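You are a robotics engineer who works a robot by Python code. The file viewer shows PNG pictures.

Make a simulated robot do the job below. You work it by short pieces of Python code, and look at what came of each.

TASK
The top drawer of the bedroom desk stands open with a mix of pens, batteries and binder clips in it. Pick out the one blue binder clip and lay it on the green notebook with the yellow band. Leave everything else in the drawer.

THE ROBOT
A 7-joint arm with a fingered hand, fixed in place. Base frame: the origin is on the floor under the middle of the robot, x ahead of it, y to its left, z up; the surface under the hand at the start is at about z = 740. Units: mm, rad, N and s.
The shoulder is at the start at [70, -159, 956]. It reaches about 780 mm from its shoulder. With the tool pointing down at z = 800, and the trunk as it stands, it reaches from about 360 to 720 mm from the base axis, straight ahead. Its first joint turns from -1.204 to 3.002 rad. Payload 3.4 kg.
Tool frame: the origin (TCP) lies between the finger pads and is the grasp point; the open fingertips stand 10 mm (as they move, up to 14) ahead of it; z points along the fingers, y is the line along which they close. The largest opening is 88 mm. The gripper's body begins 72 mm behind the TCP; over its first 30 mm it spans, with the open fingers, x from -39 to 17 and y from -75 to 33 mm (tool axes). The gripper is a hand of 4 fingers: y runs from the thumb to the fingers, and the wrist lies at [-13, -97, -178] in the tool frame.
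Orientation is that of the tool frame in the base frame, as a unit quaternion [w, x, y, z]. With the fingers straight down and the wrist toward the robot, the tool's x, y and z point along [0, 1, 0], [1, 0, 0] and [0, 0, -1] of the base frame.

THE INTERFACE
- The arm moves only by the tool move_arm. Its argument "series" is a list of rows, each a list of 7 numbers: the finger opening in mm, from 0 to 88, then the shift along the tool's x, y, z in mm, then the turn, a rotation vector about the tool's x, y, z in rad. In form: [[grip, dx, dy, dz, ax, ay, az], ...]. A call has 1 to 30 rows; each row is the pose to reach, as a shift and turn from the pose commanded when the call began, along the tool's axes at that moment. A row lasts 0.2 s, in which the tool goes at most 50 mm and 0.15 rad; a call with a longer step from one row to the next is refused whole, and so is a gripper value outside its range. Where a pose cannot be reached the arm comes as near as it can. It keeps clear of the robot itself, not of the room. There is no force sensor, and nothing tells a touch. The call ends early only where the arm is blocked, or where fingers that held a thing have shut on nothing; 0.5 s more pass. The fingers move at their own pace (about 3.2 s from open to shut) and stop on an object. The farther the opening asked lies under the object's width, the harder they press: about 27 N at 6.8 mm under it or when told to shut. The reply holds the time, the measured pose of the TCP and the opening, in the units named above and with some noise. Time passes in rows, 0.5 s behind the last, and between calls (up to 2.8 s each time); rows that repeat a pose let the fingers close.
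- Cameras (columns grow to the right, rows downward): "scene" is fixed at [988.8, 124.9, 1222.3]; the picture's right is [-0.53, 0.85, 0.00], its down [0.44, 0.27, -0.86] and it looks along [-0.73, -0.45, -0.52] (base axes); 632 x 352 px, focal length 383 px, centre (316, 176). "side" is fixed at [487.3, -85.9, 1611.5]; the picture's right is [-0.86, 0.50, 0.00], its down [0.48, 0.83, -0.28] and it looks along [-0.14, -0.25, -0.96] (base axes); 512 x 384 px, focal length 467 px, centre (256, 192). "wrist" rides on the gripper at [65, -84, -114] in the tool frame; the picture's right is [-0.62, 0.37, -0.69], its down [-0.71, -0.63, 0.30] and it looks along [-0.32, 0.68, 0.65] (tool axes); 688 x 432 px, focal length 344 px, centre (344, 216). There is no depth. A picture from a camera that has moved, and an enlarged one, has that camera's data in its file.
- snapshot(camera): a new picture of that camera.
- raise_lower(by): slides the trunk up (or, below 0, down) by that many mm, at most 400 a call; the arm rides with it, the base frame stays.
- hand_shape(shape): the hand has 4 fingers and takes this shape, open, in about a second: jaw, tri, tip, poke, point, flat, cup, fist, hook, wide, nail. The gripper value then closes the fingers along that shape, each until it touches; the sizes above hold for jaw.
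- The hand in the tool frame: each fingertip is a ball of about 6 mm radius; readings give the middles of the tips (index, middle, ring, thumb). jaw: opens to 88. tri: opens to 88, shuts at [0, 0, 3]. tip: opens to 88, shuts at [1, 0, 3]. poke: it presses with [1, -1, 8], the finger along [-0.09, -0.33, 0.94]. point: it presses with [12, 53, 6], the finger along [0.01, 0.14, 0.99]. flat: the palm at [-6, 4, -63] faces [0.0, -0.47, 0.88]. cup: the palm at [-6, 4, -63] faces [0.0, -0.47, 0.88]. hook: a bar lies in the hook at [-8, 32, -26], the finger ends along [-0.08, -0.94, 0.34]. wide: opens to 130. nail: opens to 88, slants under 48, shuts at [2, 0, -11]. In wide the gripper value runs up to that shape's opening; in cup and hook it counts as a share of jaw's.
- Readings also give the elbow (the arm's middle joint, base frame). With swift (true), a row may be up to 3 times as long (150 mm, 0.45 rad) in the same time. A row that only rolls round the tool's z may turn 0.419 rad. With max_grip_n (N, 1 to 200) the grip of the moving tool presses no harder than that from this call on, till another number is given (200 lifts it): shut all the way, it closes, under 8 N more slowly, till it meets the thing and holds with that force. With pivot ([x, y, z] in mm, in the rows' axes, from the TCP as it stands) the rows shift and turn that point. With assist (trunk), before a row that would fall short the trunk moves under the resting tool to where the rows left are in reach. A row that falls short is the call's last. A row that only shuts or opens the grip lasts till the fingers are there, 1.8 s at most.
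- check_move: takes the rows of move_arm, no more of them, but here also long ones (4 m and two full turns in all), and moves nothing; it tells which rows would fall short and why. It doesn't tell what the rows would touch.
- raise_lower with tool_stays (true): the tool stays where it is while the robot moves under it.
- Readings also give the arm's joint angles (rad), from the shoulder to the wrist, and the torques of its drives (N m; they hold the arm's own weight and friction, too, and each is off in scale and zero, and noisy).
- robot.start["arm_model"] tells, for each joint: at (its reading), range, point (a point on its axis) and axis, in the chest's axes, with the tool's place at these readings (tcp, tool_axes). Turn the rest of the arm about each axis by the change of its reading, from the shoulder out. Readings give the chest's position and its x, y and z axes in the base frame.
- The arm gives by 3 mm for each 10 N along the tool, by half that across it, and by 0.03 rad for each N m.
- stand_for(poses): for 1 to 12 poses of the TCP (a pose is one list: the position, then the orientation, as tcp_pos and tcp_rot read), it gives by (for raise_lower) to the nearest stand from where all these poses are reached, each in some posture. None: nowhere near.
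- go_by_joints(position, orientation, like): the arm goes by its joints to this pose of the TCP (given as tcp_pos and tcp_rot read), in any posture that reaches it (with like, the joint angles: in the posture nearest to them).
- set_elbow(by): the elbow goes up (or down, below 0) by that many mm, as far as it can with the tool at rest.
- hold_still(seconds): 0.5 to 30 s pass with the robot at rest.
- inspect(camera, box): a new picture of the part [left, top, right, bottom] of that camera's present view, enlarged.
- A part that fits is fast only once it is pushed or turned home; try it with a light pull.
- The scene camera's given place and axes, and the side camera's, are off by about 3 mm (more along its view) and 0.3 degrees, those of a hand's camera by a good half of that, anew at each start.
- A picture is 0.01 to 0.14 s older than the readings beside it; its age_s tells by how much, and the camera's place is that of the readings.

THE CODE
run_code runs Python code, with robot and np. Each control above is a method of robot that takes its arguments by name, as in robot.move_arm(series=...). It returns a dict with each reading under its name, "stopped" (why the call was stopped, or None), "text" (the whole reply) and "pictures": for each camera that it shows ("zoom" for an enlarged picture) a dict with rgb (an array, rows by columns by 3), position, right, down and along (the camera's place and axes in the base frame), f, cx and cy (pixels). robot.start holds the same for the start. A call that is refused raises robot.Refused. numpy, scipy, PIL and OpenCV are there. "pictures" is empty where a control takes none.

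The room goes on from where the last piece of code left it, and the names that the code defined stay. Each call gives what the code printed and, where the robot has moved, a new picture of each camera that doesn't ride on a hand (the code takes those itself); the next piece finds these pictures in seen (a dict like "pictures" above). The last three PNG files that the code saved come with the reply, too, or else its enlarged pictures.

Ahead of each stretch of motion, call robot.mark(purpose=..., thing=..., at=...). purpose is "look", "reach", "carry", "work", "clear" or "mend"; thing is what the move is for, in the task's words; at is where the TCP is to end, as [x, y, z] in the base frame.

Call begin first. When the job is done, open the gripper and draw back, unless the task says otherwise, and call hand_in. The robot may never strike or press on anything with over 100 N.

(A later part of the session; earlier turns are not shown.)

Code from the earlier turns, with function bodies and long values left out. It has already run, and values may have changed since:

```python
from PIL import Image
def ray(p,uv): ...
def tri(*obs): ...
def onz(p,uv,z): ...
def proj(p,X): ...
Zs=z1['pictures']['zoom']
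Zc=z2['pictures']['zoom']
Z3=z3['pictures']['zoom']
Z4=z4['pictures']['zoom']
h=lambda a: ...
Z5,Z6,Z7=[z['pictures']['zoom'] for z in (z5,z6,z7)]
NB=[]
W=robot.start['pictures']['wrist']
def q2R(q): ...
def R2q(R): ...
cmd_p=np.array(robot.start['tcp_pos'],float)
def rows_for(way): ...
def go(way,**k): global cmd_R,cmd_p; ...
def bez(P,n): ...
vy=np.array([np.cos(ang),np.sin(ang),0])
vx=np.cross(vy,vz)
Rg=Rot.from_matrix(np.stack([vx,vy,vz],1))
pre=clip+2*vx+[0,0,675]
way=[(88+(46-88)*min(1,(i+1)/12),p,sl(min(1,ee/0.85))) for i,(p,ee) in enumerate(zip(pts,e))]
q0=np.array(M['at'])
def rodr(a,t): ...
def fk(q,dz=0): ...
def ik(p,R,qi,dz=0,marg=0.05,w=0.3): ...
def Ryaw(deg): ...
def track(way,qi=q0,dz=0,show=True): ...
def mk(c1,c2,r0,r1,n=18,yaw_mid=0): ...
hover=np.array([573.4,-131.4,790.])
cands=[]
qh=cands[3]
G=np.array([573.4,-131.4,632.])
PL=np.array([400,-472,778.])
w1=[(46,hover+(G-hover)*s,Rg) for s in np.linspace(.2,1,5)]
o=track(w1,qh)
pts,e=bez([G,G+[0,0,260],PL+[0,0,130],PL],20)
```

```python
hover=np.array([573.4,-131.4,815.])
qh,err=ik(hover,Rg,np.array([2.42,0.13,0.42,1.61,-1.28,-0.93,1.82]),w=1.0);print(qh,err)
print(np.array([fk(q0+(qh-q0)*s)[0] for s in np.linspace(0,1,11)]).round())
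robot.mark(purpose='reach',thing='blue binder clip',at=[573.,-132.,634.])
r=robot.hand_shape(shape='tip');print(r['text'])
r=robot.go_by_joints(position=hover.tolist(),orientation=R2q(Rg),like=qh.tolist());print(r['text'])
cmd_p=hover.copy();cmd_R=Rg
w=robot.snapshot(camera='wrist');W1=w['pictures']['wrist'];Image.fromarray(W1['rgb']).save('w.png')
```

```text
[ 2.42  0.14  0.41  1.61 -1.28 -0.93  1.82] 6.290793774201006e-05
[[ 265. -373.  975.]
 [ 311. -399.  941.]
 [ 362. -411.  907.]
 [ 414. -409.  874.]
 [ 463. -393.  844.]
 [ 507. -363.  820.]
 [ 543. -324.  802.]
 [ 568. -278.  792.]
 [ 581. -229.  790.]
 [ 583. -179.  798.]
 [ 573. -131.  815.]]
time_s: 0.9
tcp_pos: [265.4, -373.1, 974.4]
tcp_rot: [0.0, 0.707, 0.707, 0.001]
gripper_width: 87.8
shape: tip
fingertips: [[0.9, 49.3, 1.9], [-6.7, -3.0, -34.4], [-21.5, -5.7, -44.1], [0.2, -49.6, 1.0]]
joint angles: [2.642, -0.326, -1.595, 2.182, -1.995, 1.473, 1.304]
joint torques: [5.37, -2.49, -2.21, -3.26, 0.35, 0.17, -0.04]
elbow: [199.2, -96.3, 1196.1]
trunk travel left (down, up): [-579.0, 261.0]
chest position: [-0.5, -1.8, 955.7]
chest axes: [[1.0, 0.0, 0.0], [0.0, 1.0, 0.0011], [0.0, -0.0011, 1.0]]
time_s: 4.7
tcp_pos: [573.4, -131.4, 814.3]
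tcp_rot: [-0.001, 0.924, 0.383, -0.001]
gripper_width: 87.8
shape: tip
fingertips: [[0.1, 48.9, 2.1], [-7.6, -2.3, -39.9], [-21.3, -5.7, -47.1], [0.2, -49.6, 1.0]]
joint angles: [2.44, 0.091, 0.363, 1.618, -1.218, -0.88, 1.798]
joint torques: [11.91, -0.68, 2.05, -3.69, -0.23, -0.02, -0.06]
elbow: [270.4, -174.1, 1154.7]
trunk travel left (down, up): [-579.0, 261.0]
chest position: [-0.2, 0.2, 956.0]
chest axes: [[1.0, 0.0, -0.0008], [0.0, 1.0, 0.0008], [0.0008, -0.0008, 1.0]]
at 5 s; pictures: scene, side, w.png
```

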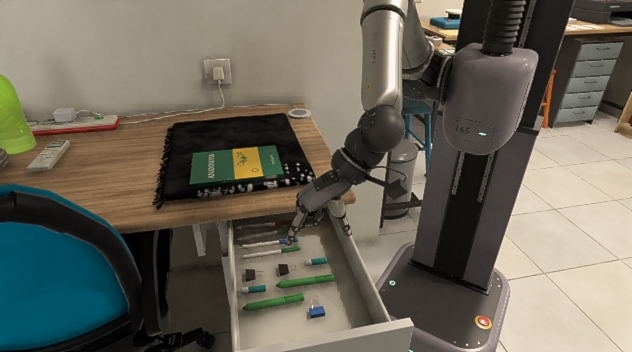

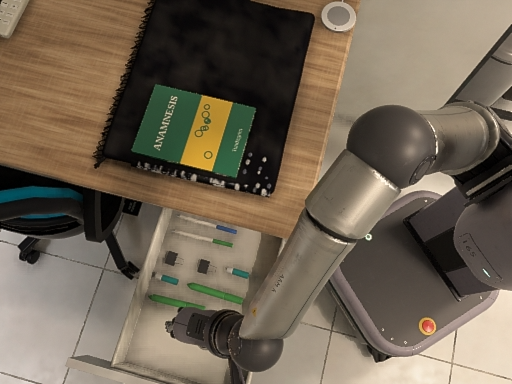

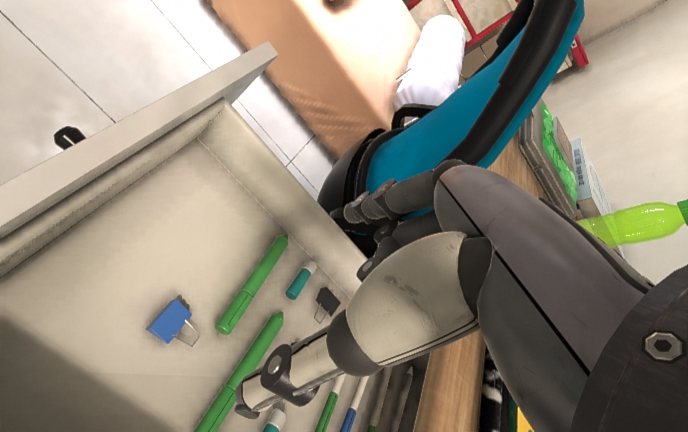

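```python
z8=robot.inspect(camera='wrist',box=[115,285,230,357]);Z8=z8['pictures']['zoom']
z9=robot.inspect(camera='scene',box=[250,140,450,252]);Z9=z9['pictures']['zoom']
print(Z8['position'])
for X in ([575.,-149.2,631.1],[555.6,-129.8,630.4],[569.5,-115.9,635.7],[588.8,-135.4,636.2]): print(proj(Z8,X))
tp=np.array(r['tcp_pos']);tR=q2R(r['tcp_rot'])
for f in r['fingertips']: print(proj(Z9,tp+tR.apply(f)))
print('cam',proj(Z9,Z8['position']))
print('front corner',*tri((W1,(270,42)),(Z3,h((35,668)))))
print('inner corner',*tri((W1,(196,139)),(Z3,h((250,683)))))
```

```text
[558.8 -27.9 928.9]
[469.31 178.74]
[325.73 354.2 ]
[217.77 258.16]
[373.91  83.68]
[121.19 318.64]
[214.42 230.58]
[214.73 203.02]
[304.55 288.99]
cam [429.88 162.47]
front corner [ 809.78 -210.51  712.47] [7.7, 7.7]
inner corner [ 742.89 -165.32  626.48] [1.2, 1.2]
at 5 s; pictures: 022_zoom.png, 023_zoom.png
```

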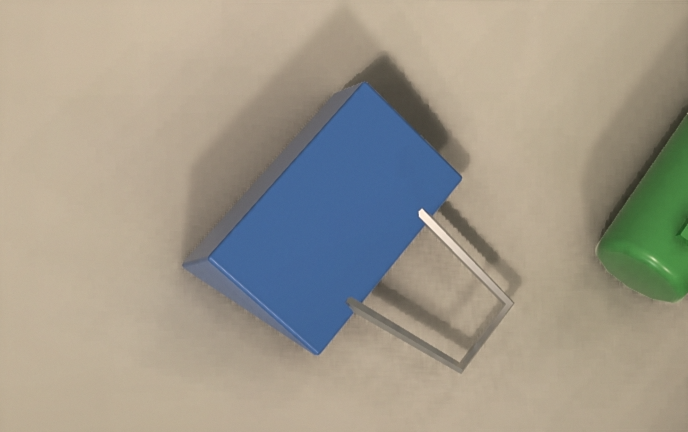

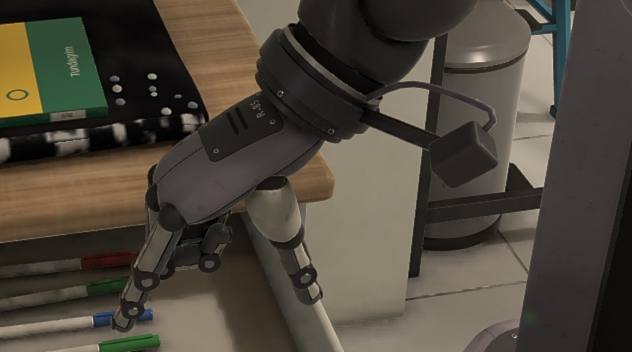

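```python
obs={'A':[(Zs,(229,189)),(Zc,(259,164)),(Z5,(406,281)),(Z8,(463,178))],
'B':[(Zs,(312,211)),(Zc,(358,148)),(Z5,(250,229)),(Z8,(318,355))],
'C':[(Zs,(295,275)),(Zc,(374,193)),(Z5,(256,126)),(Z8,(209,259))],
'D':[(Zs,(210,251)),(Zc,(273,210)),(Z5,(410,182)),(Z8,(365,82))],
'Cb':[(Zc,(374,218)),(Z5,(238,160)),(Z8,(182,265))]}
X={}
for k,o in obs.items():
    X[k],e=tri(*o);print(k,X[k],e)
cc=np.mean([X[k] for k in 'ABCD'],0);d=(X['A']-X['B']+X['D']-X['C'])/2;print(cc,np.linalg.norm(d),np.degrees(np.arctan2(d[1],d[0])))
pre=np.r_[cc[:2],660.]+2*vx
pts,e=bez([cmd_p,pre],9)
way=[(88+(44-88)*min(1,(i+1)/7),p,Rg) for i,p in enumerate(pts)]
c=robot.check_move(series=rows_for(way+[(44,pre-[0,0,30],Rg)]));print(c['text'])
if 'would fall short' not in c['text']:
    r=go(way)
    W2=robot.snapshot(camera='wrist')['pictures']['wrist'];Image.fromarray(W2['rgb']).save('w.png')
    u=proj(W2,cc+[0,0,8])
    Z10=robot.inspect(camera='wrist',box=[int(u[0]-110),int(u[1]-69),int(u[0]+110),int(u[1]+69)])['pictures']['zoom'];Image.fromarray(Z10['rgb']).save('a.png')
    Z11=robot.inspect(camera='scene',box=[267,275,367,331])['pictures']['zoom'];Image.fromarray(Z11['rgb']).save('b.png')
```

```text
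A [ 575.07 -149.02  630.92] [2.0, 0.8, 1.2, 0.6]
B [ 555.66 -129.6   630.23] [2.3, 1.0, 1.3, 0.6]
C [ 569.55 -115.67  635.48] [2.2, 1.1, 1.5, 0.7]
D [ 588.93 -135.17  635.95] [2.3, 0.9, 1.4, 0.8]
Cb [ 570.21 -114.91  625.4 ] [0.7, 0.4, 0.5]
[ 572.3  -132.37  633.14] 27.48160704480085 -45.09497354254192
every row is in reach
fingertips at the last pose, as now bent (base frame): [[608.0, -166.0, 628.0], [567.0, -134.0, 670.0], [555.0, -142.0, 677.0], [538.0, -96.0, 629.0]]
time_s: 7.0
tcp_pos: [575.4, -130.6, 659.8]
tcp_rot: [-0.001, 0.924, 0.383, -0.001]
gripper_width: 42.5
shape: tip
fingertips: [[0.0, 27.9, 3.5], [-7.7, -2.5, -39.3], [-21.3, -6.2, -46.4], [-0.7, -27.5, 1.5]]
joint angles: [2.087, -0.073, 0.206, 1.538, -1.433, -0.649, 2.169]
joint torques: [12.65, -0.71, 0.7, -2.75, -0.27, -0.03, 0.04]
elbow: [322.4, -132.6, 1067.2]
joints allow a turn about the tool's z of: [1.396, -2.793]
trunk travel left (down, up): [-579.0, 261.0]
chest position: [0.7, -1.3, 956.5]
chest axes: [[1.0, 0.0, -0.0009], [0.0, 1.0, 0.0007], [0.0009, -0.0007, 1.0]]
at 7 s; pictures: scene, side, w.png, a.png, b.png
```

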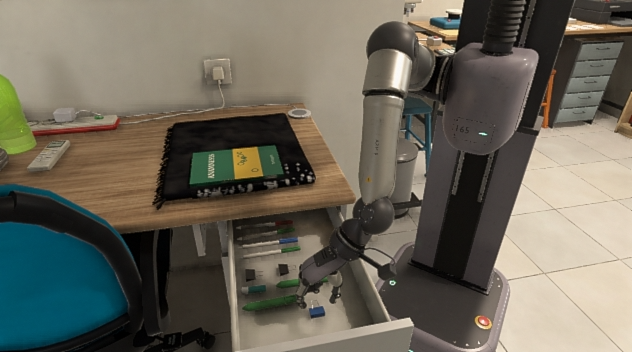

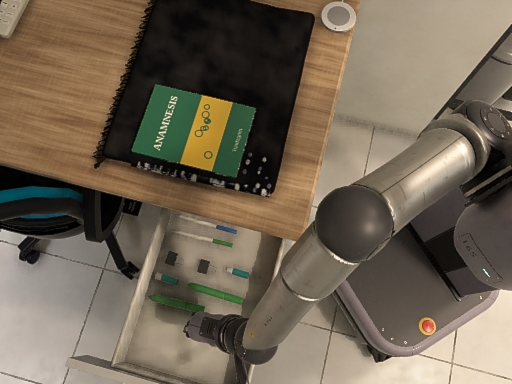

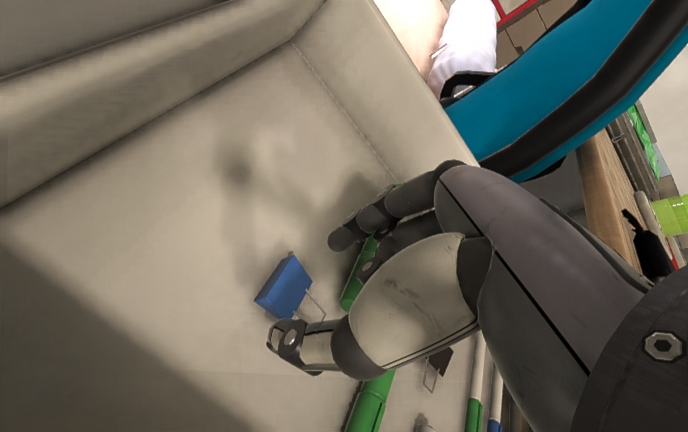

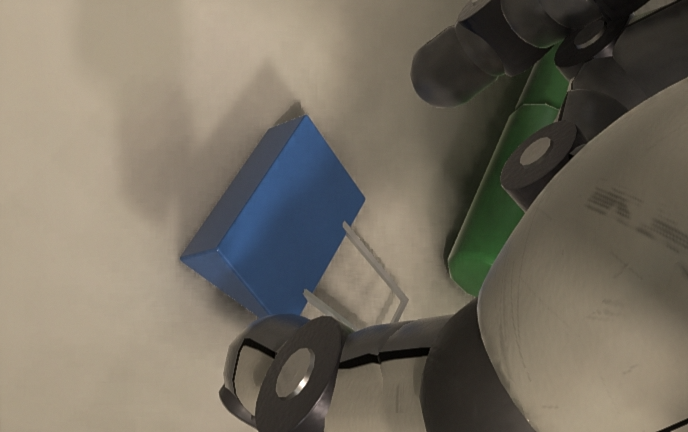

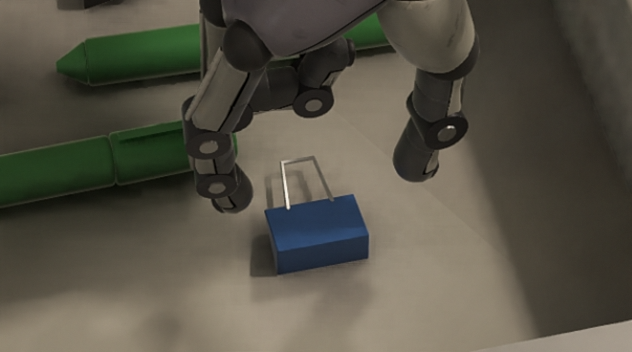

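```python
tp=np.array(r['tcp_pos']);tR=q2R(r['tcp_rot']);print(cmd_p,tp)
for i in (0,3):
    P=tp+tR.apply(r['fingertips'][i]);print(P,proj(Z10,P),proj(Z11,P))
print('index seen',*tri((Z10,(444,74)),(Z11,(233,194))))
print('thumb seen',*tri((Z10,(268,362)),(Z11,(413,163))))
for k,a,b in [('A',(366,200),(265,210)),('C',(218,249),(368,233)),('D',(306,114),(277,251)),('Cb',(180,259),(368,258))]:
    print(k,proj(Z10,X[k]),a,'w+scene',*tri((Z10,a),(Z11,b)),'wrist only',*tri((Z10,a),*obs[k][-2:]))
```

```text
[ 573.72 -130.95  660.  ] [ 575.4 -130.6  659.8]
[ 595.13 -150.31  656.23] [468.23  49.52] [223.22 193.  ]
[ 555.45 -111.66  658.37] [322.25 342.49] [406.04 152.11]
index seen [ 591.86 -148.82  652.34] [0.8, 0.8]
thumb seen [ 553.83 -109.29  651.84] [1.3, 1.3]
A [381.15 201.52] (366, 200) w+scene [ 575.53 -148.36  629.07] [0.9, 0.9] wrist only [ 575.76 -147.81  630.25] [1.1, 0.7, 1.0]
C [234.7  251.81] (218, 249) w+scene [ 570.1  -114.97  634.35] [1.1, 1.1] wrist only [ 570.19 -114.27  635.38] [1.1, 0.7, 1.0]
D [323.55 117.56] (306, 114) w+scene [ 589.8  -134.62  634.05] [1.1, 1.1] wrist only [ 589.8  -133.7   635.29] [1.1, 0.7, 1.1]
Cb [193.06 257.67] (180, 259) w+scene [ 570.2  -114.83  623.67] [1.0, 1.0] wrist only [ 570.23 -114.22  624.79] [1.0, 0.5, 0.9]
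at 7 s; pictures: none, as the robot has not moved
```

```python
from PIL import ImageDraw
def overlay(Z,balls,pts,fn,s=1.5):
    im=Image.fromarray(np.clip(255*(Z['rgb']/255.)**0.7,0,255).astype(np.uint8));im=im.resize((int(im.width*s),int(im.height*s)),Image.LANCZOS);d=ImageDraw.Draw(im)
    for P in balls:
        u=proj(Z,P)*s;rr=6*Z['f']/((P-Z['position'])@Z['along'])*s;d.ellipse([u[0]-rr,u[1]-rr,u[0]+rr,u[1]+rr],outline='red')
    for P in pts:
        u=proj(Z,P)*s;d.ellipse([u[0]-2,u[1]-2,u[0]+2,u[1]+2],fill='yellow')
    im.save(fn)
balls=[tp+tR.apply(r['fingertips'][i]) for i in (0,3)]
a=robot.inspect(camera='scene',box=[280,280,356,322]);Z12=a['pictures']['zoom'];print(a['text'],a.keys())
Z13=robot.inspect(camera='wrist',box=[200,215,430,360])['pictures']['zoom']
print(Z13['position'],Z10['position'],W2['position'],tp+tR.apply([65,-84,-114]))
overlay(Z12,balls,X.values(),'a.png');overlay(Z13,balls,X.values(),'b.png')
```

```text
8.32 times; it has an f, cx and cy of its own dict_keys(['stopped', 'text', '8.32 times; it has an f, cx and cy of its own', 'pictures'])
[559.9 -25.  772.5] [559.9 -25.  772.5] [559.9 -25.  772.5] [562.21 -25.37 773.95]
at 7 s; pictures: a.png, b.png
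```

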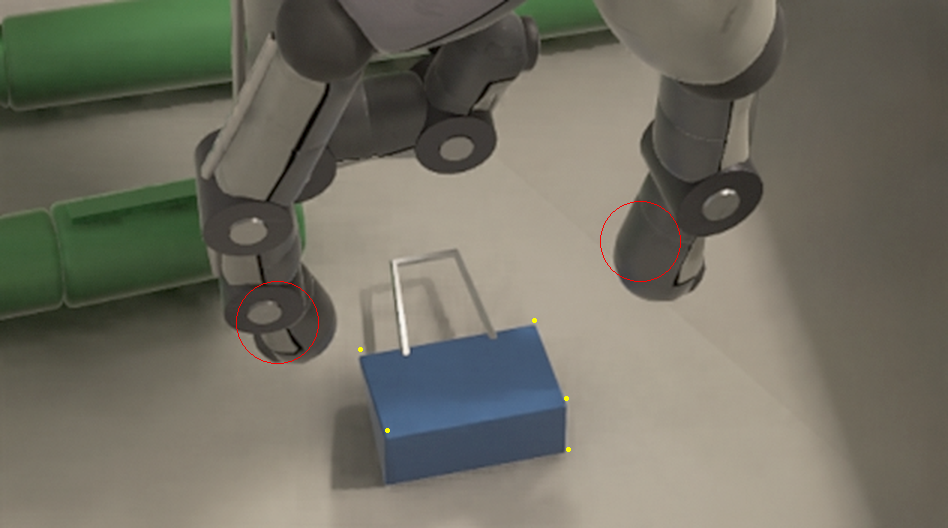

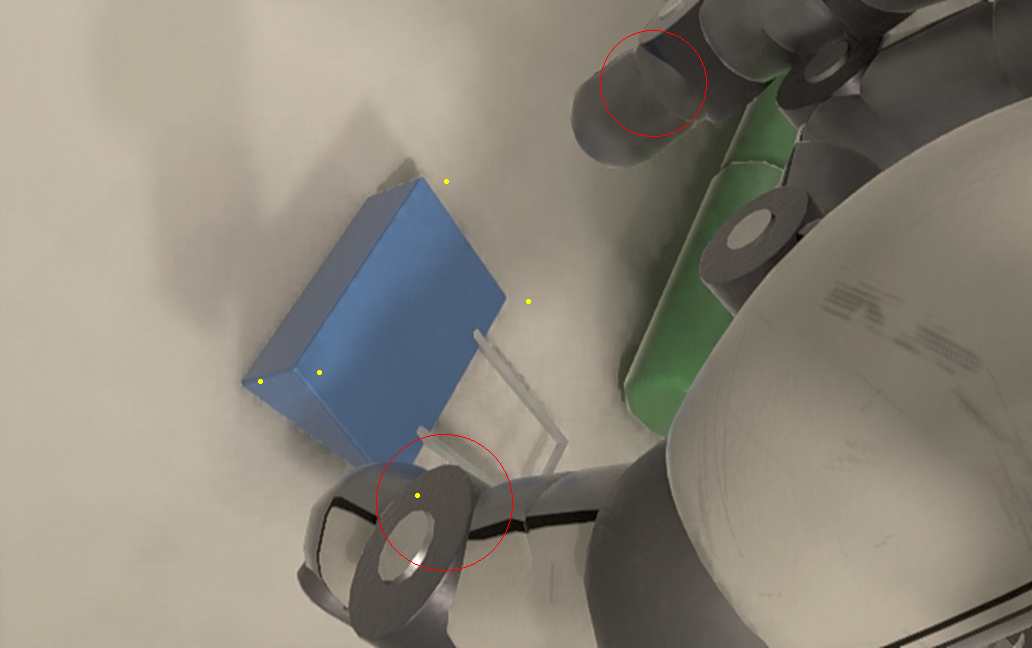

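```python
k=lambda a:(a[0]/1.5,a[1]/1.5)
T={}
for n,a,b in [('idx',(296,322),(625,113)),('thb',(657,258),(378,535)),('A',(361,357),(506,298)),('C',(566,404),(295,369)),('D',(387,437),(421,177)),('Cb',(566,451),(242,383)),('Db',(386,484),(368,199))]:
    T[n],e=tri((Z12,k(a)),(Z13,k(b)));print(n,T[n],e,'tool',Rg.inv().apply(T[n]-cmd_p))
```

```text
idx [ 592.26 -148.72  653.48] [0.7, 0.7] tool [ 0.54 25.68  6.52]
thb [ 553.39 -109.26  652.93] [1.0, 1.0] tool [  0.97 -29.72   7.07]
A [ 575.64 -148.16  629.13] [0.9, 0.9] tool [-10.81  13.53  30.87]
C [ 570.14 -114.82  634.22] [1.0, 1.0] tool [  8.87 -13.94  25.78]
D [ 589.63 -134.25  634.33] [1.1, 1.1] tool [ 8.92 13.58 25.67]
Cb [ 570.2  -114.66  623.99] [0.9, 0.9] tool [  9.03 -14.01  36.01]
Db [ 589.5  -134.52  623.47] [1.1, 1.1] tool [ 8.63 13.69 36.53]
at 7 s; pictures: none, as the robot has not moved
```

```python
G=cmd_p+1.0*vx+1.0*vy+[0,0,-24.5]
p0=cmd_p.copy()
way=[(44,p0+(G-p0)*s,Rg) for s in (.3,.65,.9,1)]+[(0,G,Rg)]
r=go(way,max_grip_n=10)
Z14=robot.inspect(camera='scene',box=[277,285,357,330])['pictures']['zoom']
Z15=robot.inspect(camera='wrist',box=[200,205,430,350])['pictures']['zoom']
overlay(Z14,[],[],'a.png');overlay(Z15,[],[],'b.png')
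```

```text
time_s: 10.1
tcp_pos: [575.1, -131.4, 638.2]
tcp_rot: [0.001, 0.924, 0.383, 0.0]
gripper_width: 22.3
shape: tip
fingertips: [[0.7, 18.2, 3.3], [-7.3, -3.1, -45.7], [-21.0, -6.9, -50.4], [0.0, -18.5, 3.4]]
joint angles: [2.021, -0.098, 0.178, 1.496, -1.457, -0.625, 2.211]
joint torques: [11.7, -0.67, 0.98, -1.67, -0.01, 0.04, -0.04]
elbow: [331.1, -125.0, 1049.6]
joints allow a turn about the tool's z of: [1.222, -2.618]
trunk travel left (down, up): [-579.0, 261.0]
chest position: [0.4, -1.2, 956.5]
chest axes: [[1.0, 0.0, -0.0006], [0.0, 1.0, 0.0006], [0.0006, -0.0006, 1.0]]
at 10 s; pictures: scene, side, a.png, b.png
```

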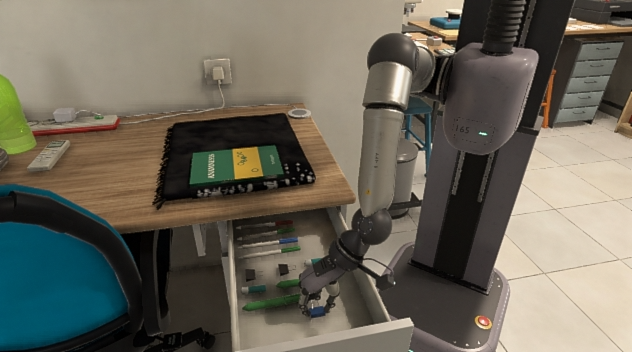

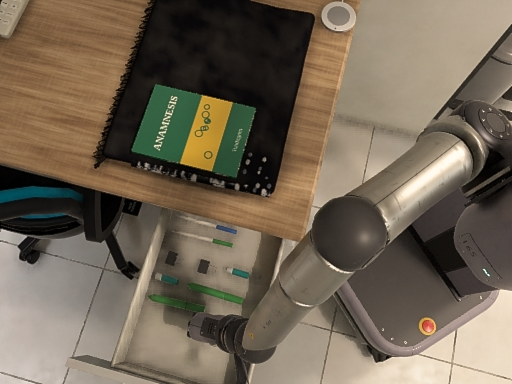

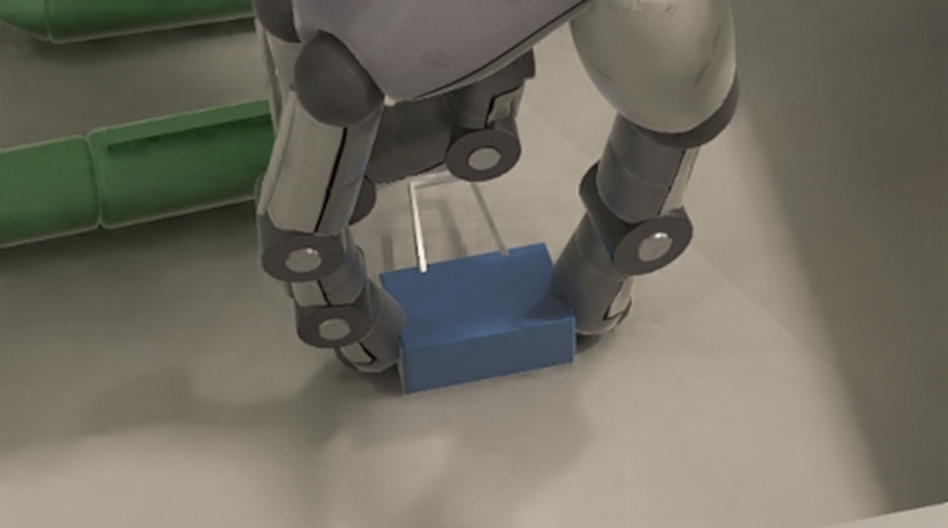

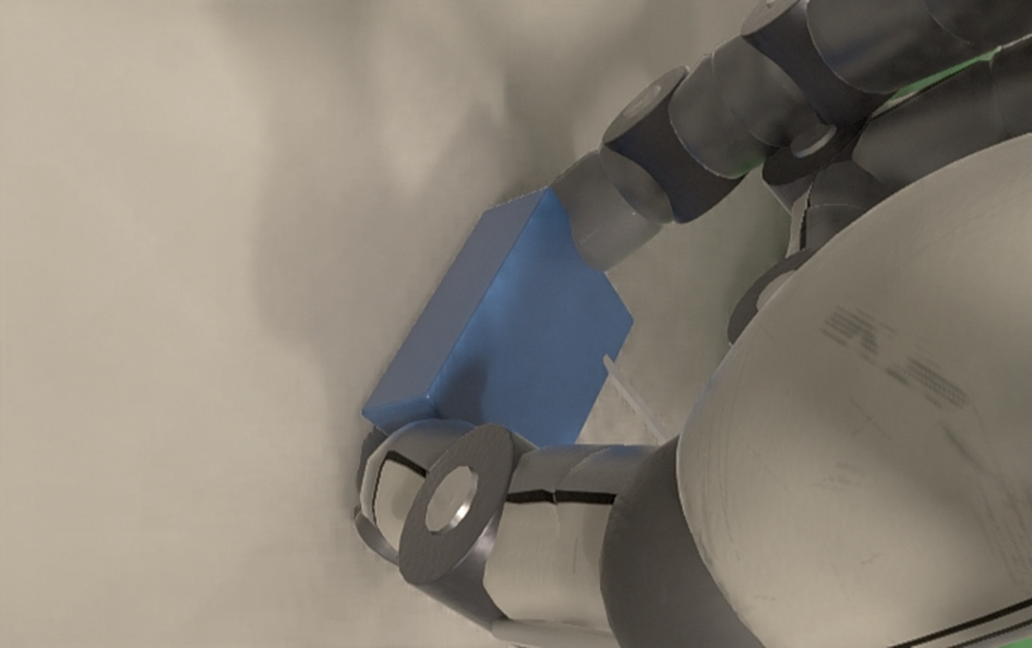

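```python
PL=np.array([400.,-472.,782.])
def carry(p0,yaw,top=PL+[0,0,22],n=20):
    pts,e=bez([p0,p0+[0,0,235],top+[0,0,85],top],n)
    return [(0,p,Ryaw(-45+(yaw+45)*np.clip((ee-.2)/.7,0,1))) for p,ee in zip(pts,e)]
L=G+[0,0,28]
lift=[(0,G+[0,0,z],Rg) for z in (4,11,19,28)]
for yaw in (-45,-60,-75):
    print(yaw,robot.check_move(series=rows_for(lift+carry(L,yaw)+[(0,PL,Ryaw(yaw)),(45,PL+[0,0,90],Ryaw(yaw))]))['text'].split('\n')[0])
print(np.array([np.r_[p,p@vx] for _,p,_ in carry(L,-60)]).round())
robot.mark(purpose='carry',thing='blue binder clip',at=PL.tolist())
r=go(lift)
Z16=robot.inspect(camera='scene',box=[277,275,357,320])['pictures']['zoom']
Z17=robot.inspect(camera='wrist',box=[200,205,430,350])['pictures']['zoom']
overlay(Z16,[],[],'a.png');overlay(Z17,[],[],'b.png')
```

```text
-45 every row is in reach
-60 every row is in reach
-75 every row is in reach
[[ 575. -131.  667.  314.]
 [ 575. -131.  678.  314.]
 [ 574. -133.  694.  312.]
 [ 572. -137.  716.  307.]
 [ 568. -146.  741.  298.]
 [ 560. -160.  767.  283.]
 [ 550. -180.  792.  262.]
 [ 537. -205.  814.  235.]
 [ 522. -234.  831.  204.]
 [ 506. -266.  844.  170.]
 [ 489. -299.  853.  134.]
 [ 472. -332.  858.   99.]
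 [ 456. -364.  859.   65.]
 [ 440. -394.  856.   33.]
 [ 427. -420.  851.    5.]
 [ 415. -443.  842.  -19.]
 [ 407. -459.  830.  -37.]
 [ 402. -469.  818.  -48.]
 [ 400. -472.  808.  -51.]
 [ 400. -472.  804.  -51.]]
time_s: 11.5
tcp_pos: [575.4, -131.5, 664.0]
tcp_rot: [-0.001, 0.924, 0.383, -0.001]
gripper_width: 21.8
shape: tip
fingertips: [[-0.3, 17.5, 2.1], [-7.1, -2.5, -48.9], [-20.7, -2.8, -54.7], [0.0, -18.5, 3.4]]
joint angles: [2.093, -0.065, 0.215, 1.539, -1.435, -0.66, 2.159]
joint torques: [13.64, 0.11, 1.19, -2.38, -0.13, -0.19, -0.05]
elbow: [322.7, -136.1, 1068.4]
joints allow a turn about the tool's z of: [1.396, -2.793]
trunk travel left (down, up): [-579.0, 261.0]
chest position: [0.7, -1.3, 956.6]
chest axes: [[1.0, 0.0, -0.0009], [0.0, 1.0, 0.0007], [0.0009, -0.0007, 1.0]]
at 11 s; pictures: scene, side, a.png, b.png
```

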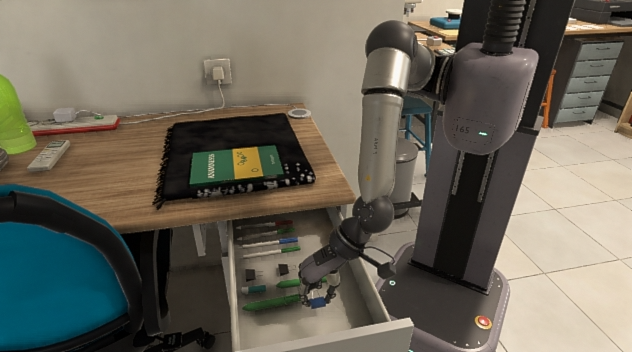

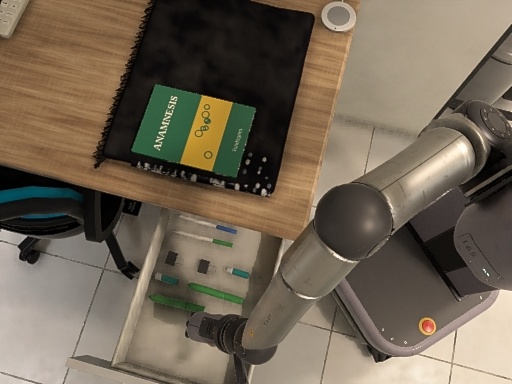

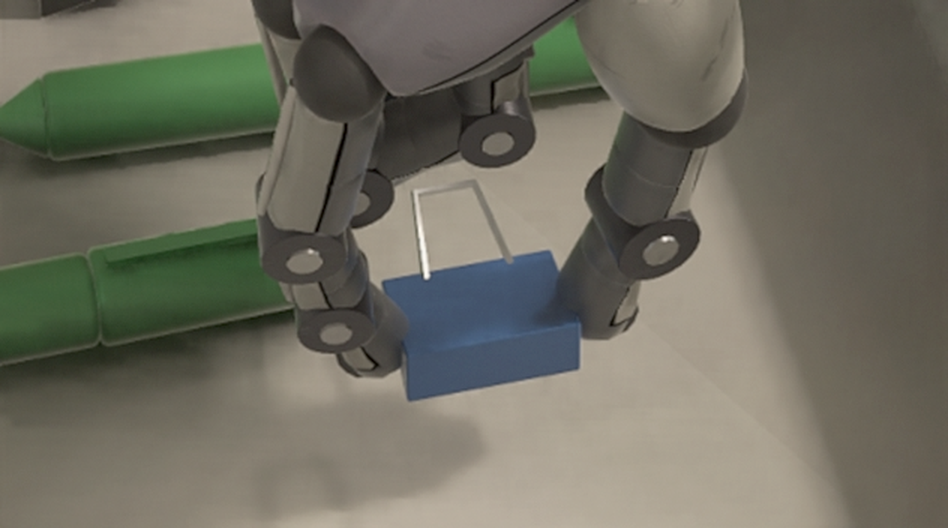

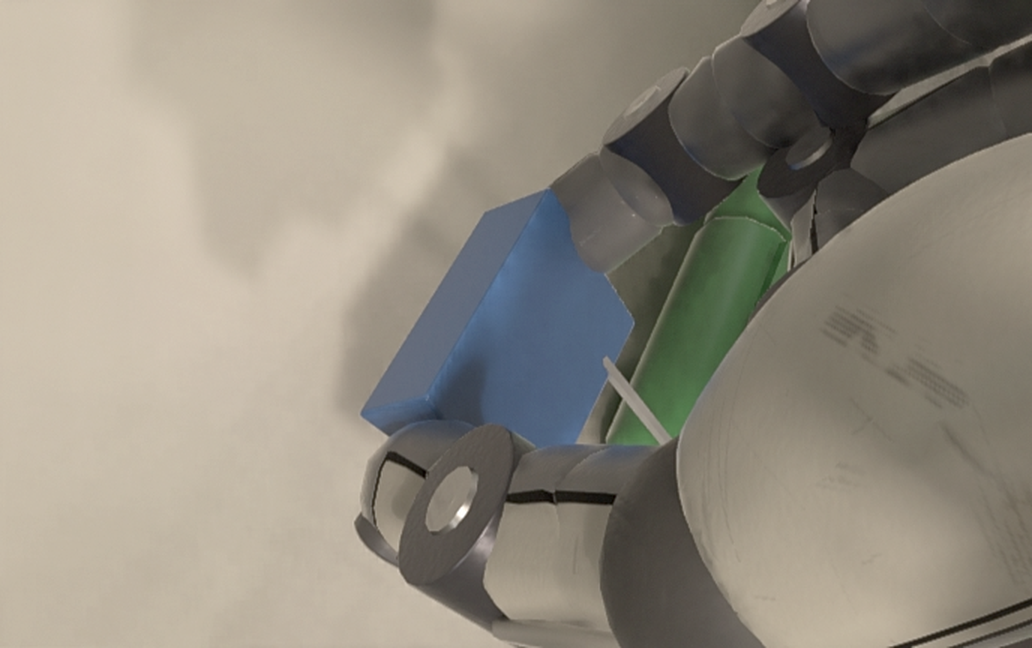

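```python
Rp=Ryaw(-60)
r=go(carry(cmd_p.copy(),-60))
W3=robot.snapshot(camera='wrist')['pictures']['wrist']
Z18=robot.inspect(camera='scene',box=[180,130,290,192])['pictures']['zoom']
overlay(W3,[],NB,'a.png');overlay(Z18,[],NB,'b.png')
```

```text
time_s: 15.9
tcp_pos: [399.4, -471.8, 803.4]
tcp_rot: [-0.002, 0.966, 0.26, 0.001]
gripper_width: 21.8
shape: tip
fingertips: [[-0.3, 17.5, 2.1], [-7.1, -2.5, -48.9], [-20.7, -2.8, -54.7], [0.0, -18.5, 3.4]]
joint angles: [2.754, 0.271, -0.679, 1.993, -1.168, -0.168, 1.452]
joint torques: [6.9, -7.49, -0.04, -3.12, 0.03, 0.26, -0.05]
elbow: [192.1, -252.1, 1190.9]
joints allow a turn about the tool's z of: [2.793, -0.349]
trunk travel left (down, up): [-579.0, 261.0]
chest position: [-0.3, -1.8, 956.2]
chest axes: [[1.0, 0.0, -0.0003], [0.0, 1.0, 0.0014], [0.0003, -0.0014, 1.0]]
at 16 s; pictures: scene, side, a.png, b.png
```

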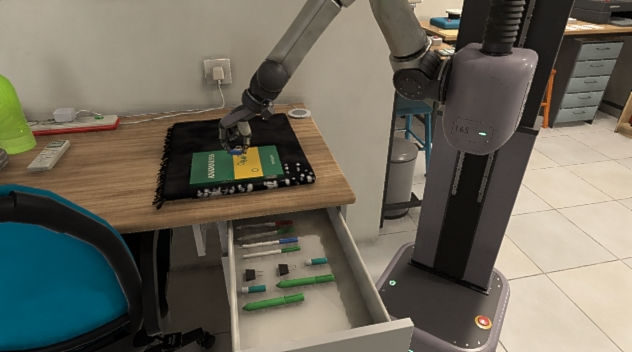

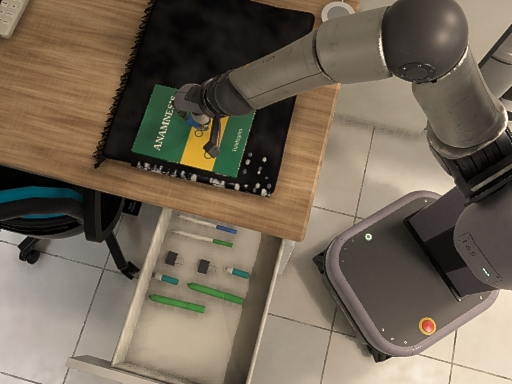

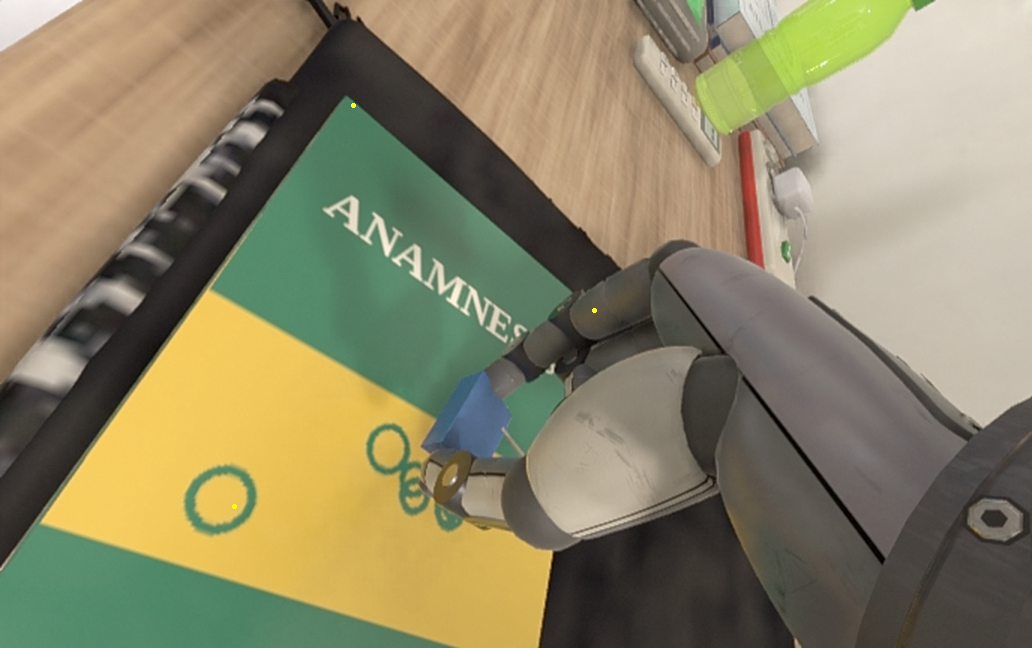

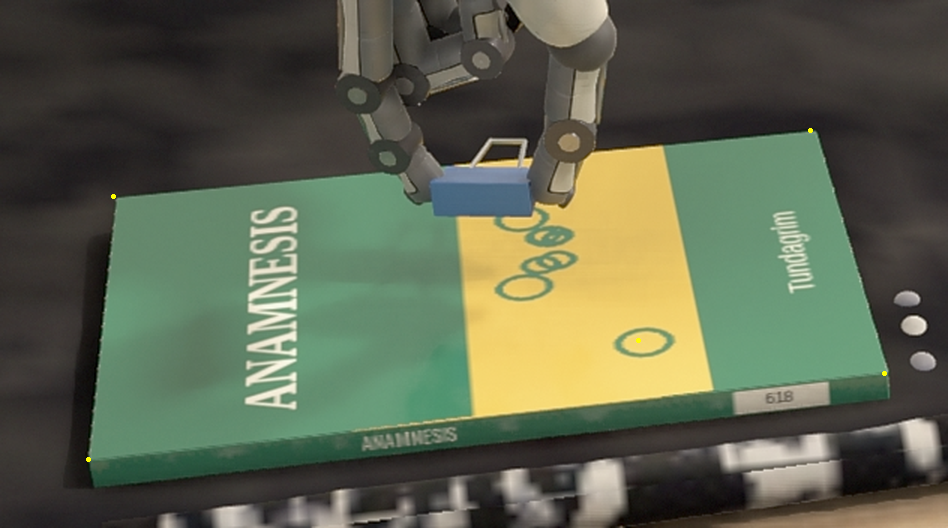

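```python
for n,a,b in [('ring',(220,499),(644,342)),('ring2',(388,448),(524,287)),('band1',(211,290),(472,415)),('band2',(41,524),(713,390)),('corner',(347,96),(91,459)),('Cb',(421,446),(531,216)),('Db',(461,380),(434,214))]:
    print(n,*tri((W3,k(a)),(Z18,k(b))))
```

```text
ring [ 406.02 -407.97  771.77] [0.7, 0.7]
ring2 [ 400.77 -455.73  772.64] [0.5, 0.5]
band1 [ 459.6  -421.84  771.56] [0.4, 0.4]
band2 [ 415.13 -376.74  770.8 ] [0.8, 0.8]
corner [ 528.68 -490.1   771.89] [0.1, 0.1]
Cb [ 399.45 -451.23  796.07] [0.5, 0.5]
Db [ 412.87 -474.2   795.87] [0.2, 0.2]
at 16 s; pictures: none, as the robot has not moved
```

```python
for n,a,b in [('Cb',(361,414),(579,368)),('Db',(484,214),(409,400)),('C',(427,398),(579,319)),('D',(547,188),(407,350))]:
    x,e=tri((Z17,k(a)),(Z16,k(b)));print(n,Rg.inv().apply(x-Z17['position'])+[65,-84,-114],e)
Z19=robot.inspect(camera='wrist',box=[200,205,430,350])['pictures']['zoom']
Z20=robot.inspect(camera='scene',box=[205,138,275,177])['pictures']['zoom']
print(Z19['position'],W3['position'],cmd_p+Rp.apply([65,-84,-114]))
print('ring wrist only',*tri((W3,k((220,499))),(W,(278,243))))
print('ring wrist+side',*tri((W3,k((220,499))),(Z6,(279,256))))
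print('ring2 wrist+side',*tri((W3,k((388,448))),(Z6,(252,194))))
print('corner wrist+side',*tri((W3,k((347,96))),(Z6,(62,245))))
overlay(Z19,[],[],'a.png');overlay(Z20,[],[],'b.png')
```

```text
Cb [  7.13 -13.97  13.52] [0.9, 0.9]
Db [ 7.22 13.6  13.58] [1.0, 1.0]
C [  6.88 -13.94   2.81] [1.1, 1.1]
D [ 7.22 13.74  2.57] [1.3, 1.3]
[ 412.9 -367.3  918.7] [ 412.9 -367.3  918.7] [ 414.29 -366.75  918.  ]
ring wrist only [ 406.06 -411.48  766.03] [1.3, 1.3]
ring wrist+side [ 407.6  -398.76  806.  ] [0.4, 0.4]
ring2 wrist+side [ 397.52 -470.31  750.2 ] [1.6, 1.6]
corner wrist+side [ 527.4  -490.53  773.5 ] [1.4, 1.4]
at 16 s; pictures: a.png, b.png
```

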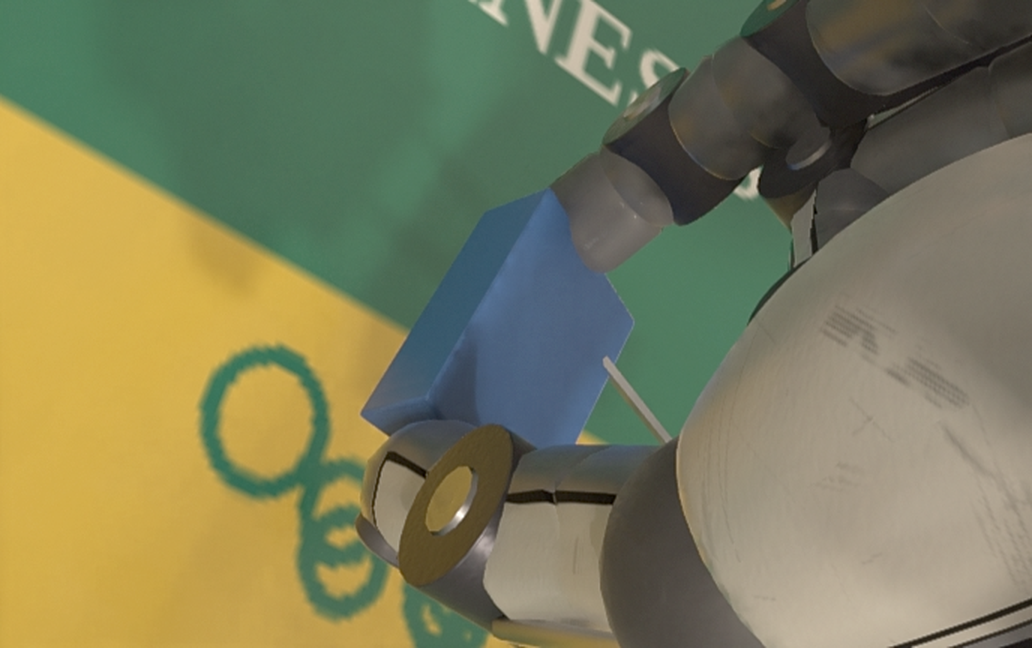

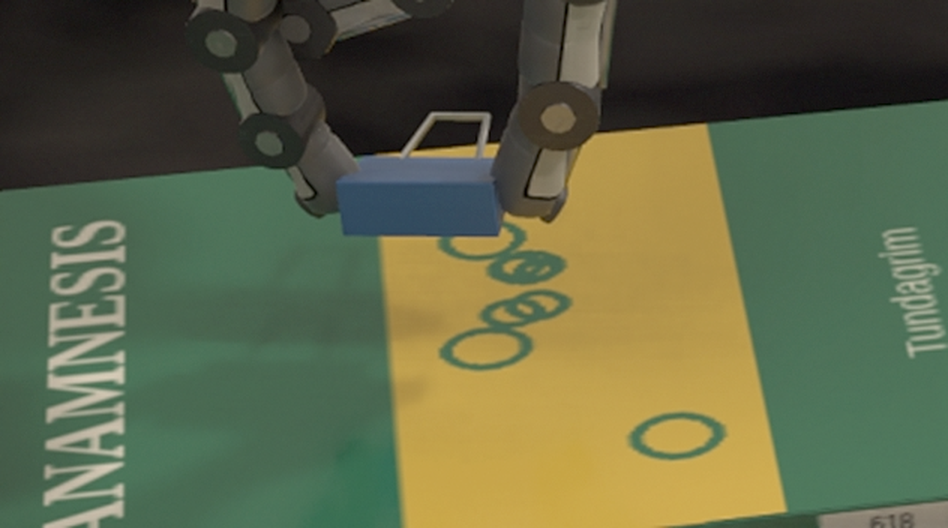

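```python
p0=cmd_p.copy();PL=np.array([400.,-472.,779.8])
r=go([(0,p0+(PL-p0)*s,Rp) for s in (.3,.65,.9,1)])
Z21=robot.inspect(camera='wrist',box=[200,205,430,350])['pictures']['zoom']
Z22=robot.inspect(camera='scene',box=[205,142,275,181])['pictures']['zoom']
print(Z21['position'],cmd_p+Rp.apply([65,-84,-114]))
overlay(Z21,[],[],'a.png');overlay(Z22,[],[],'b.png')
```

```text
time_s: 17.2
tcp_pos: [400.4, -472.2, 780.5]
tcp_rot: [-0.002, 0.966, 0.26, 0.001]
gripper_width: 21.8
shape: tip
fingertips: [[-0.3, 17.5, 2.1], [-7.1, -2.5, -48.9], [-20.7, -2.8, -54.7], [0.0, -18.5, 3.4]]
joint angles: [2.604, 0.197, -0.724, 1.997, -1.145, -0.016, 1.534]
joint torques: [7.45, -6.02, -1.11, -2.14, 0.06, 0.17, 0.01]
elbow: [226.9, -234.7, 1175.1]
joints allow a turn about the tool's z of: [2.793, -6.283]
trunk travel left (down, up): [-579.0, 261.0]
chest position: [-0.4, -1.6, 956.2]
chest axes: [[1.0, 0.0, -0.0002], [0.0, 1.0, 0.0013], [0.0002, -0.0013, 1.0]]
[ 413.5 -367.7  895.6] [ 414.29 -366.75  893.8 ]
at 17 s; pictures: scene, side, a.png, b.png
```

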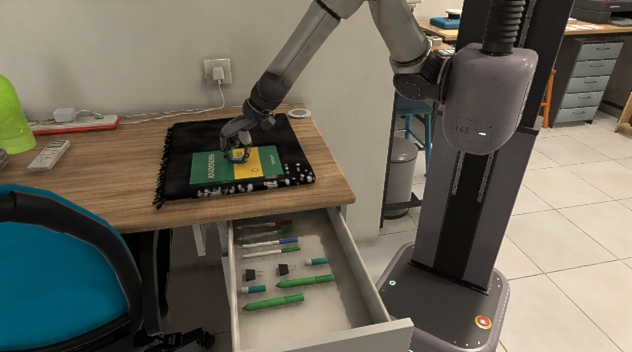

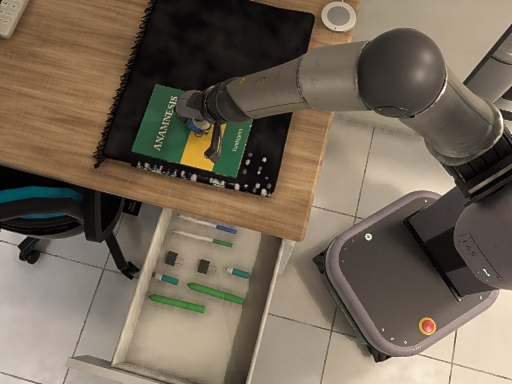

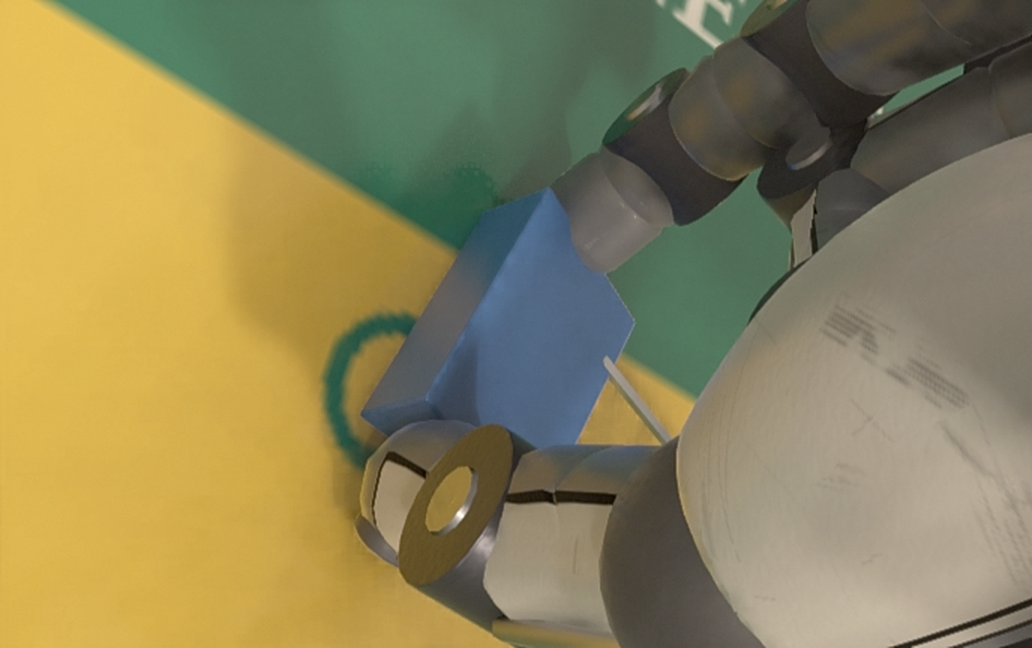

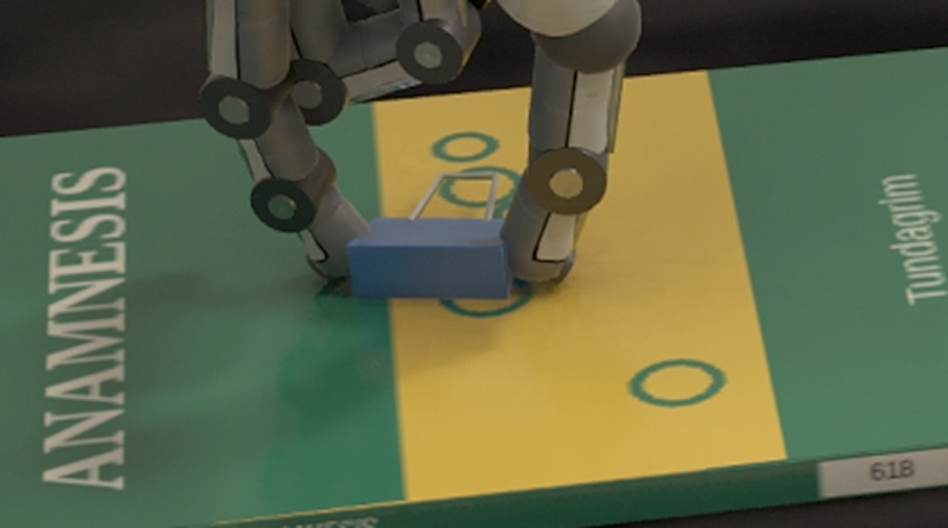

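```python
way=[(42,PL,Rp)]+[(g,PL+[0,0,z],Rp) for g,z in [(45,6),(50,20),(56,42),(62,68),(68,92),(74,110),(80,120)]]
c=robot.check_move(series=rows_for(way));print(c['text'])
if 'would fall short' not in c['text']:
    robot.mark(purpose='clear',thing='blue binder clip',at=(PL+[0,0,120]).tolist())
    r=go(way)
    Z23=robot.inspect(camera='scene',box=[170,125,320,209])['pictures']['zoom']
    Z24=robot.inspect(camera='scene',box=[190,190,450,352])['pictures']['zoom']
    W4=robot.snapshot(camera='wrist')['pictures']['wrist']
    Image.fromarray(np.vstack([Z7['rgb'],Z23['rgb']])).save('a.png');Image.fromarray(np.vstack([Z4['rgb'],Z24['rgb']])).save('b.png');Image.fromarray(W4['rgb']).save('w.png')
```

```text
every row is in reach
fingertips at the last pose, as now bent (base frame): [[408.0, -487.0, 897.0], [393.0, -474.0, 949.0], [380.0, -480.0, 955.0], [391.0, -456.0, 897.0]]
time_s: 20.2
tcp_pos: [400.7, -473.0, 900.6]
tcp_rot: [-0.003, 0.966, 0.26, 0.0]
gripper_width: 79.2
shape: tip
fingertips: [[-0.4, 46.3, 3.0], [-7.3, -4.1, -39.8], [-21.5, -5.7, -46.9], [0.0, -46.9, 2.5]]
joint angles: [2.96, 0.188, -0.688, 1.901, -0.565, -0.419, 0.784]
joint torques: [5.71, -6.38, 0.75, -4.27, -0.02, 0.33, -0.05]
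elbow: [142.2, -226.8, 1220.5]
joints allow a turn about the tool's z of: [2.269, 0.0]
trunk travel left (down, up): [-579.0, 261.0]
chest position: [-0.4, -1.8, 956.4]
chest axes: [[1.0, 0.0, -0.0002], [0.0, 1.0, 0.0015], [0.0002, -0.0015, 1.0]]
at 20 s; pictures: scene, side, a.png, b.png, w.png
```

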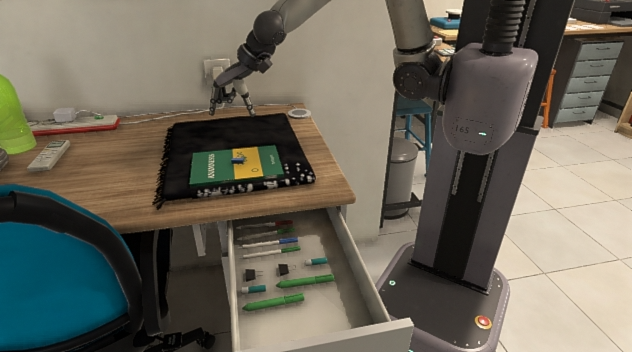

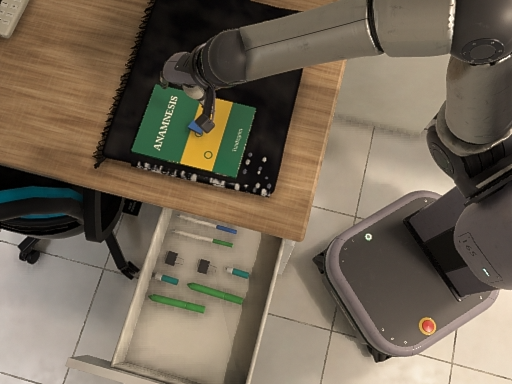

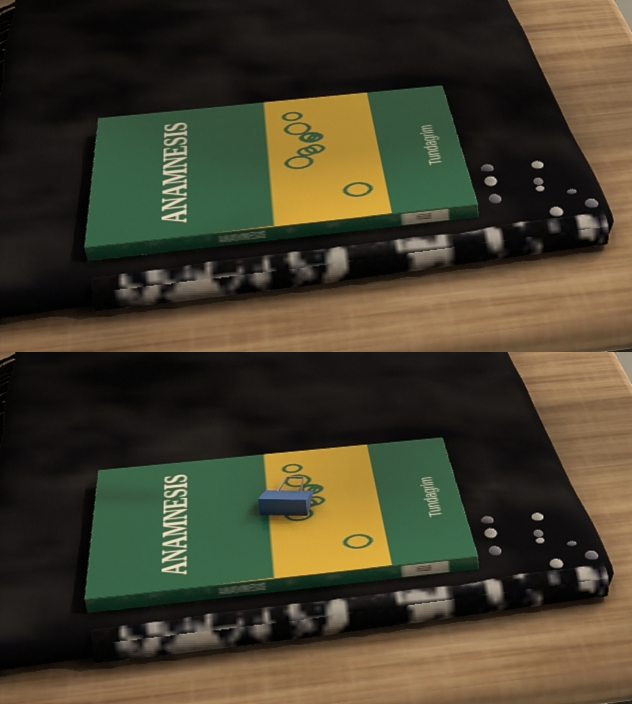

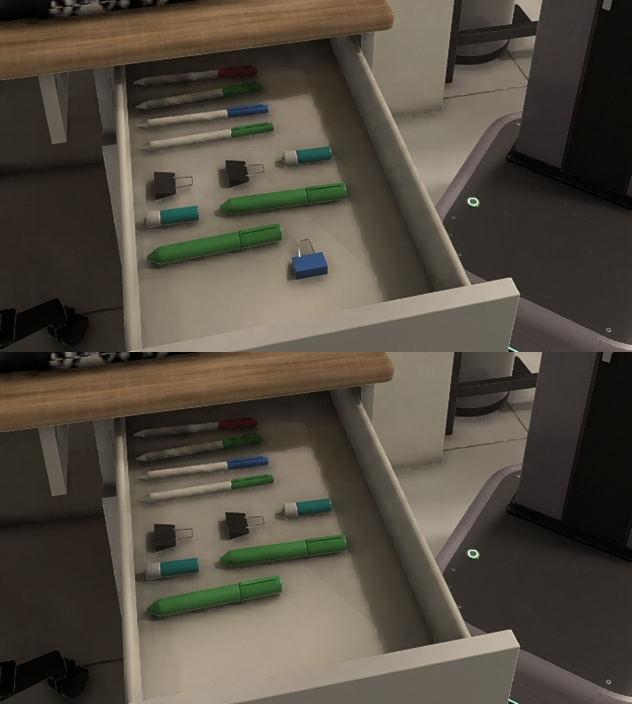

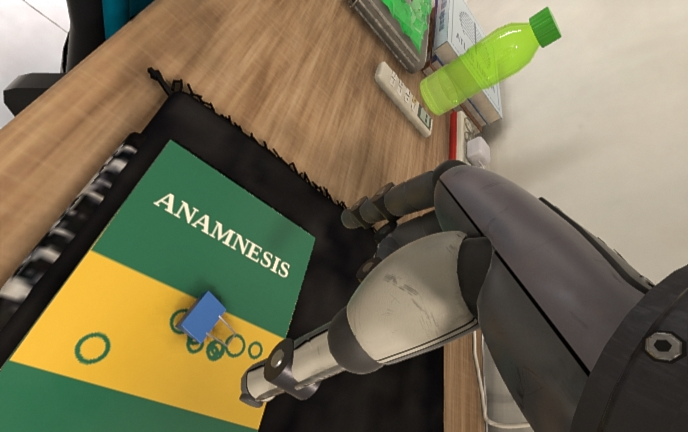

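Request:
hand_in()

```text
Handed in.
```

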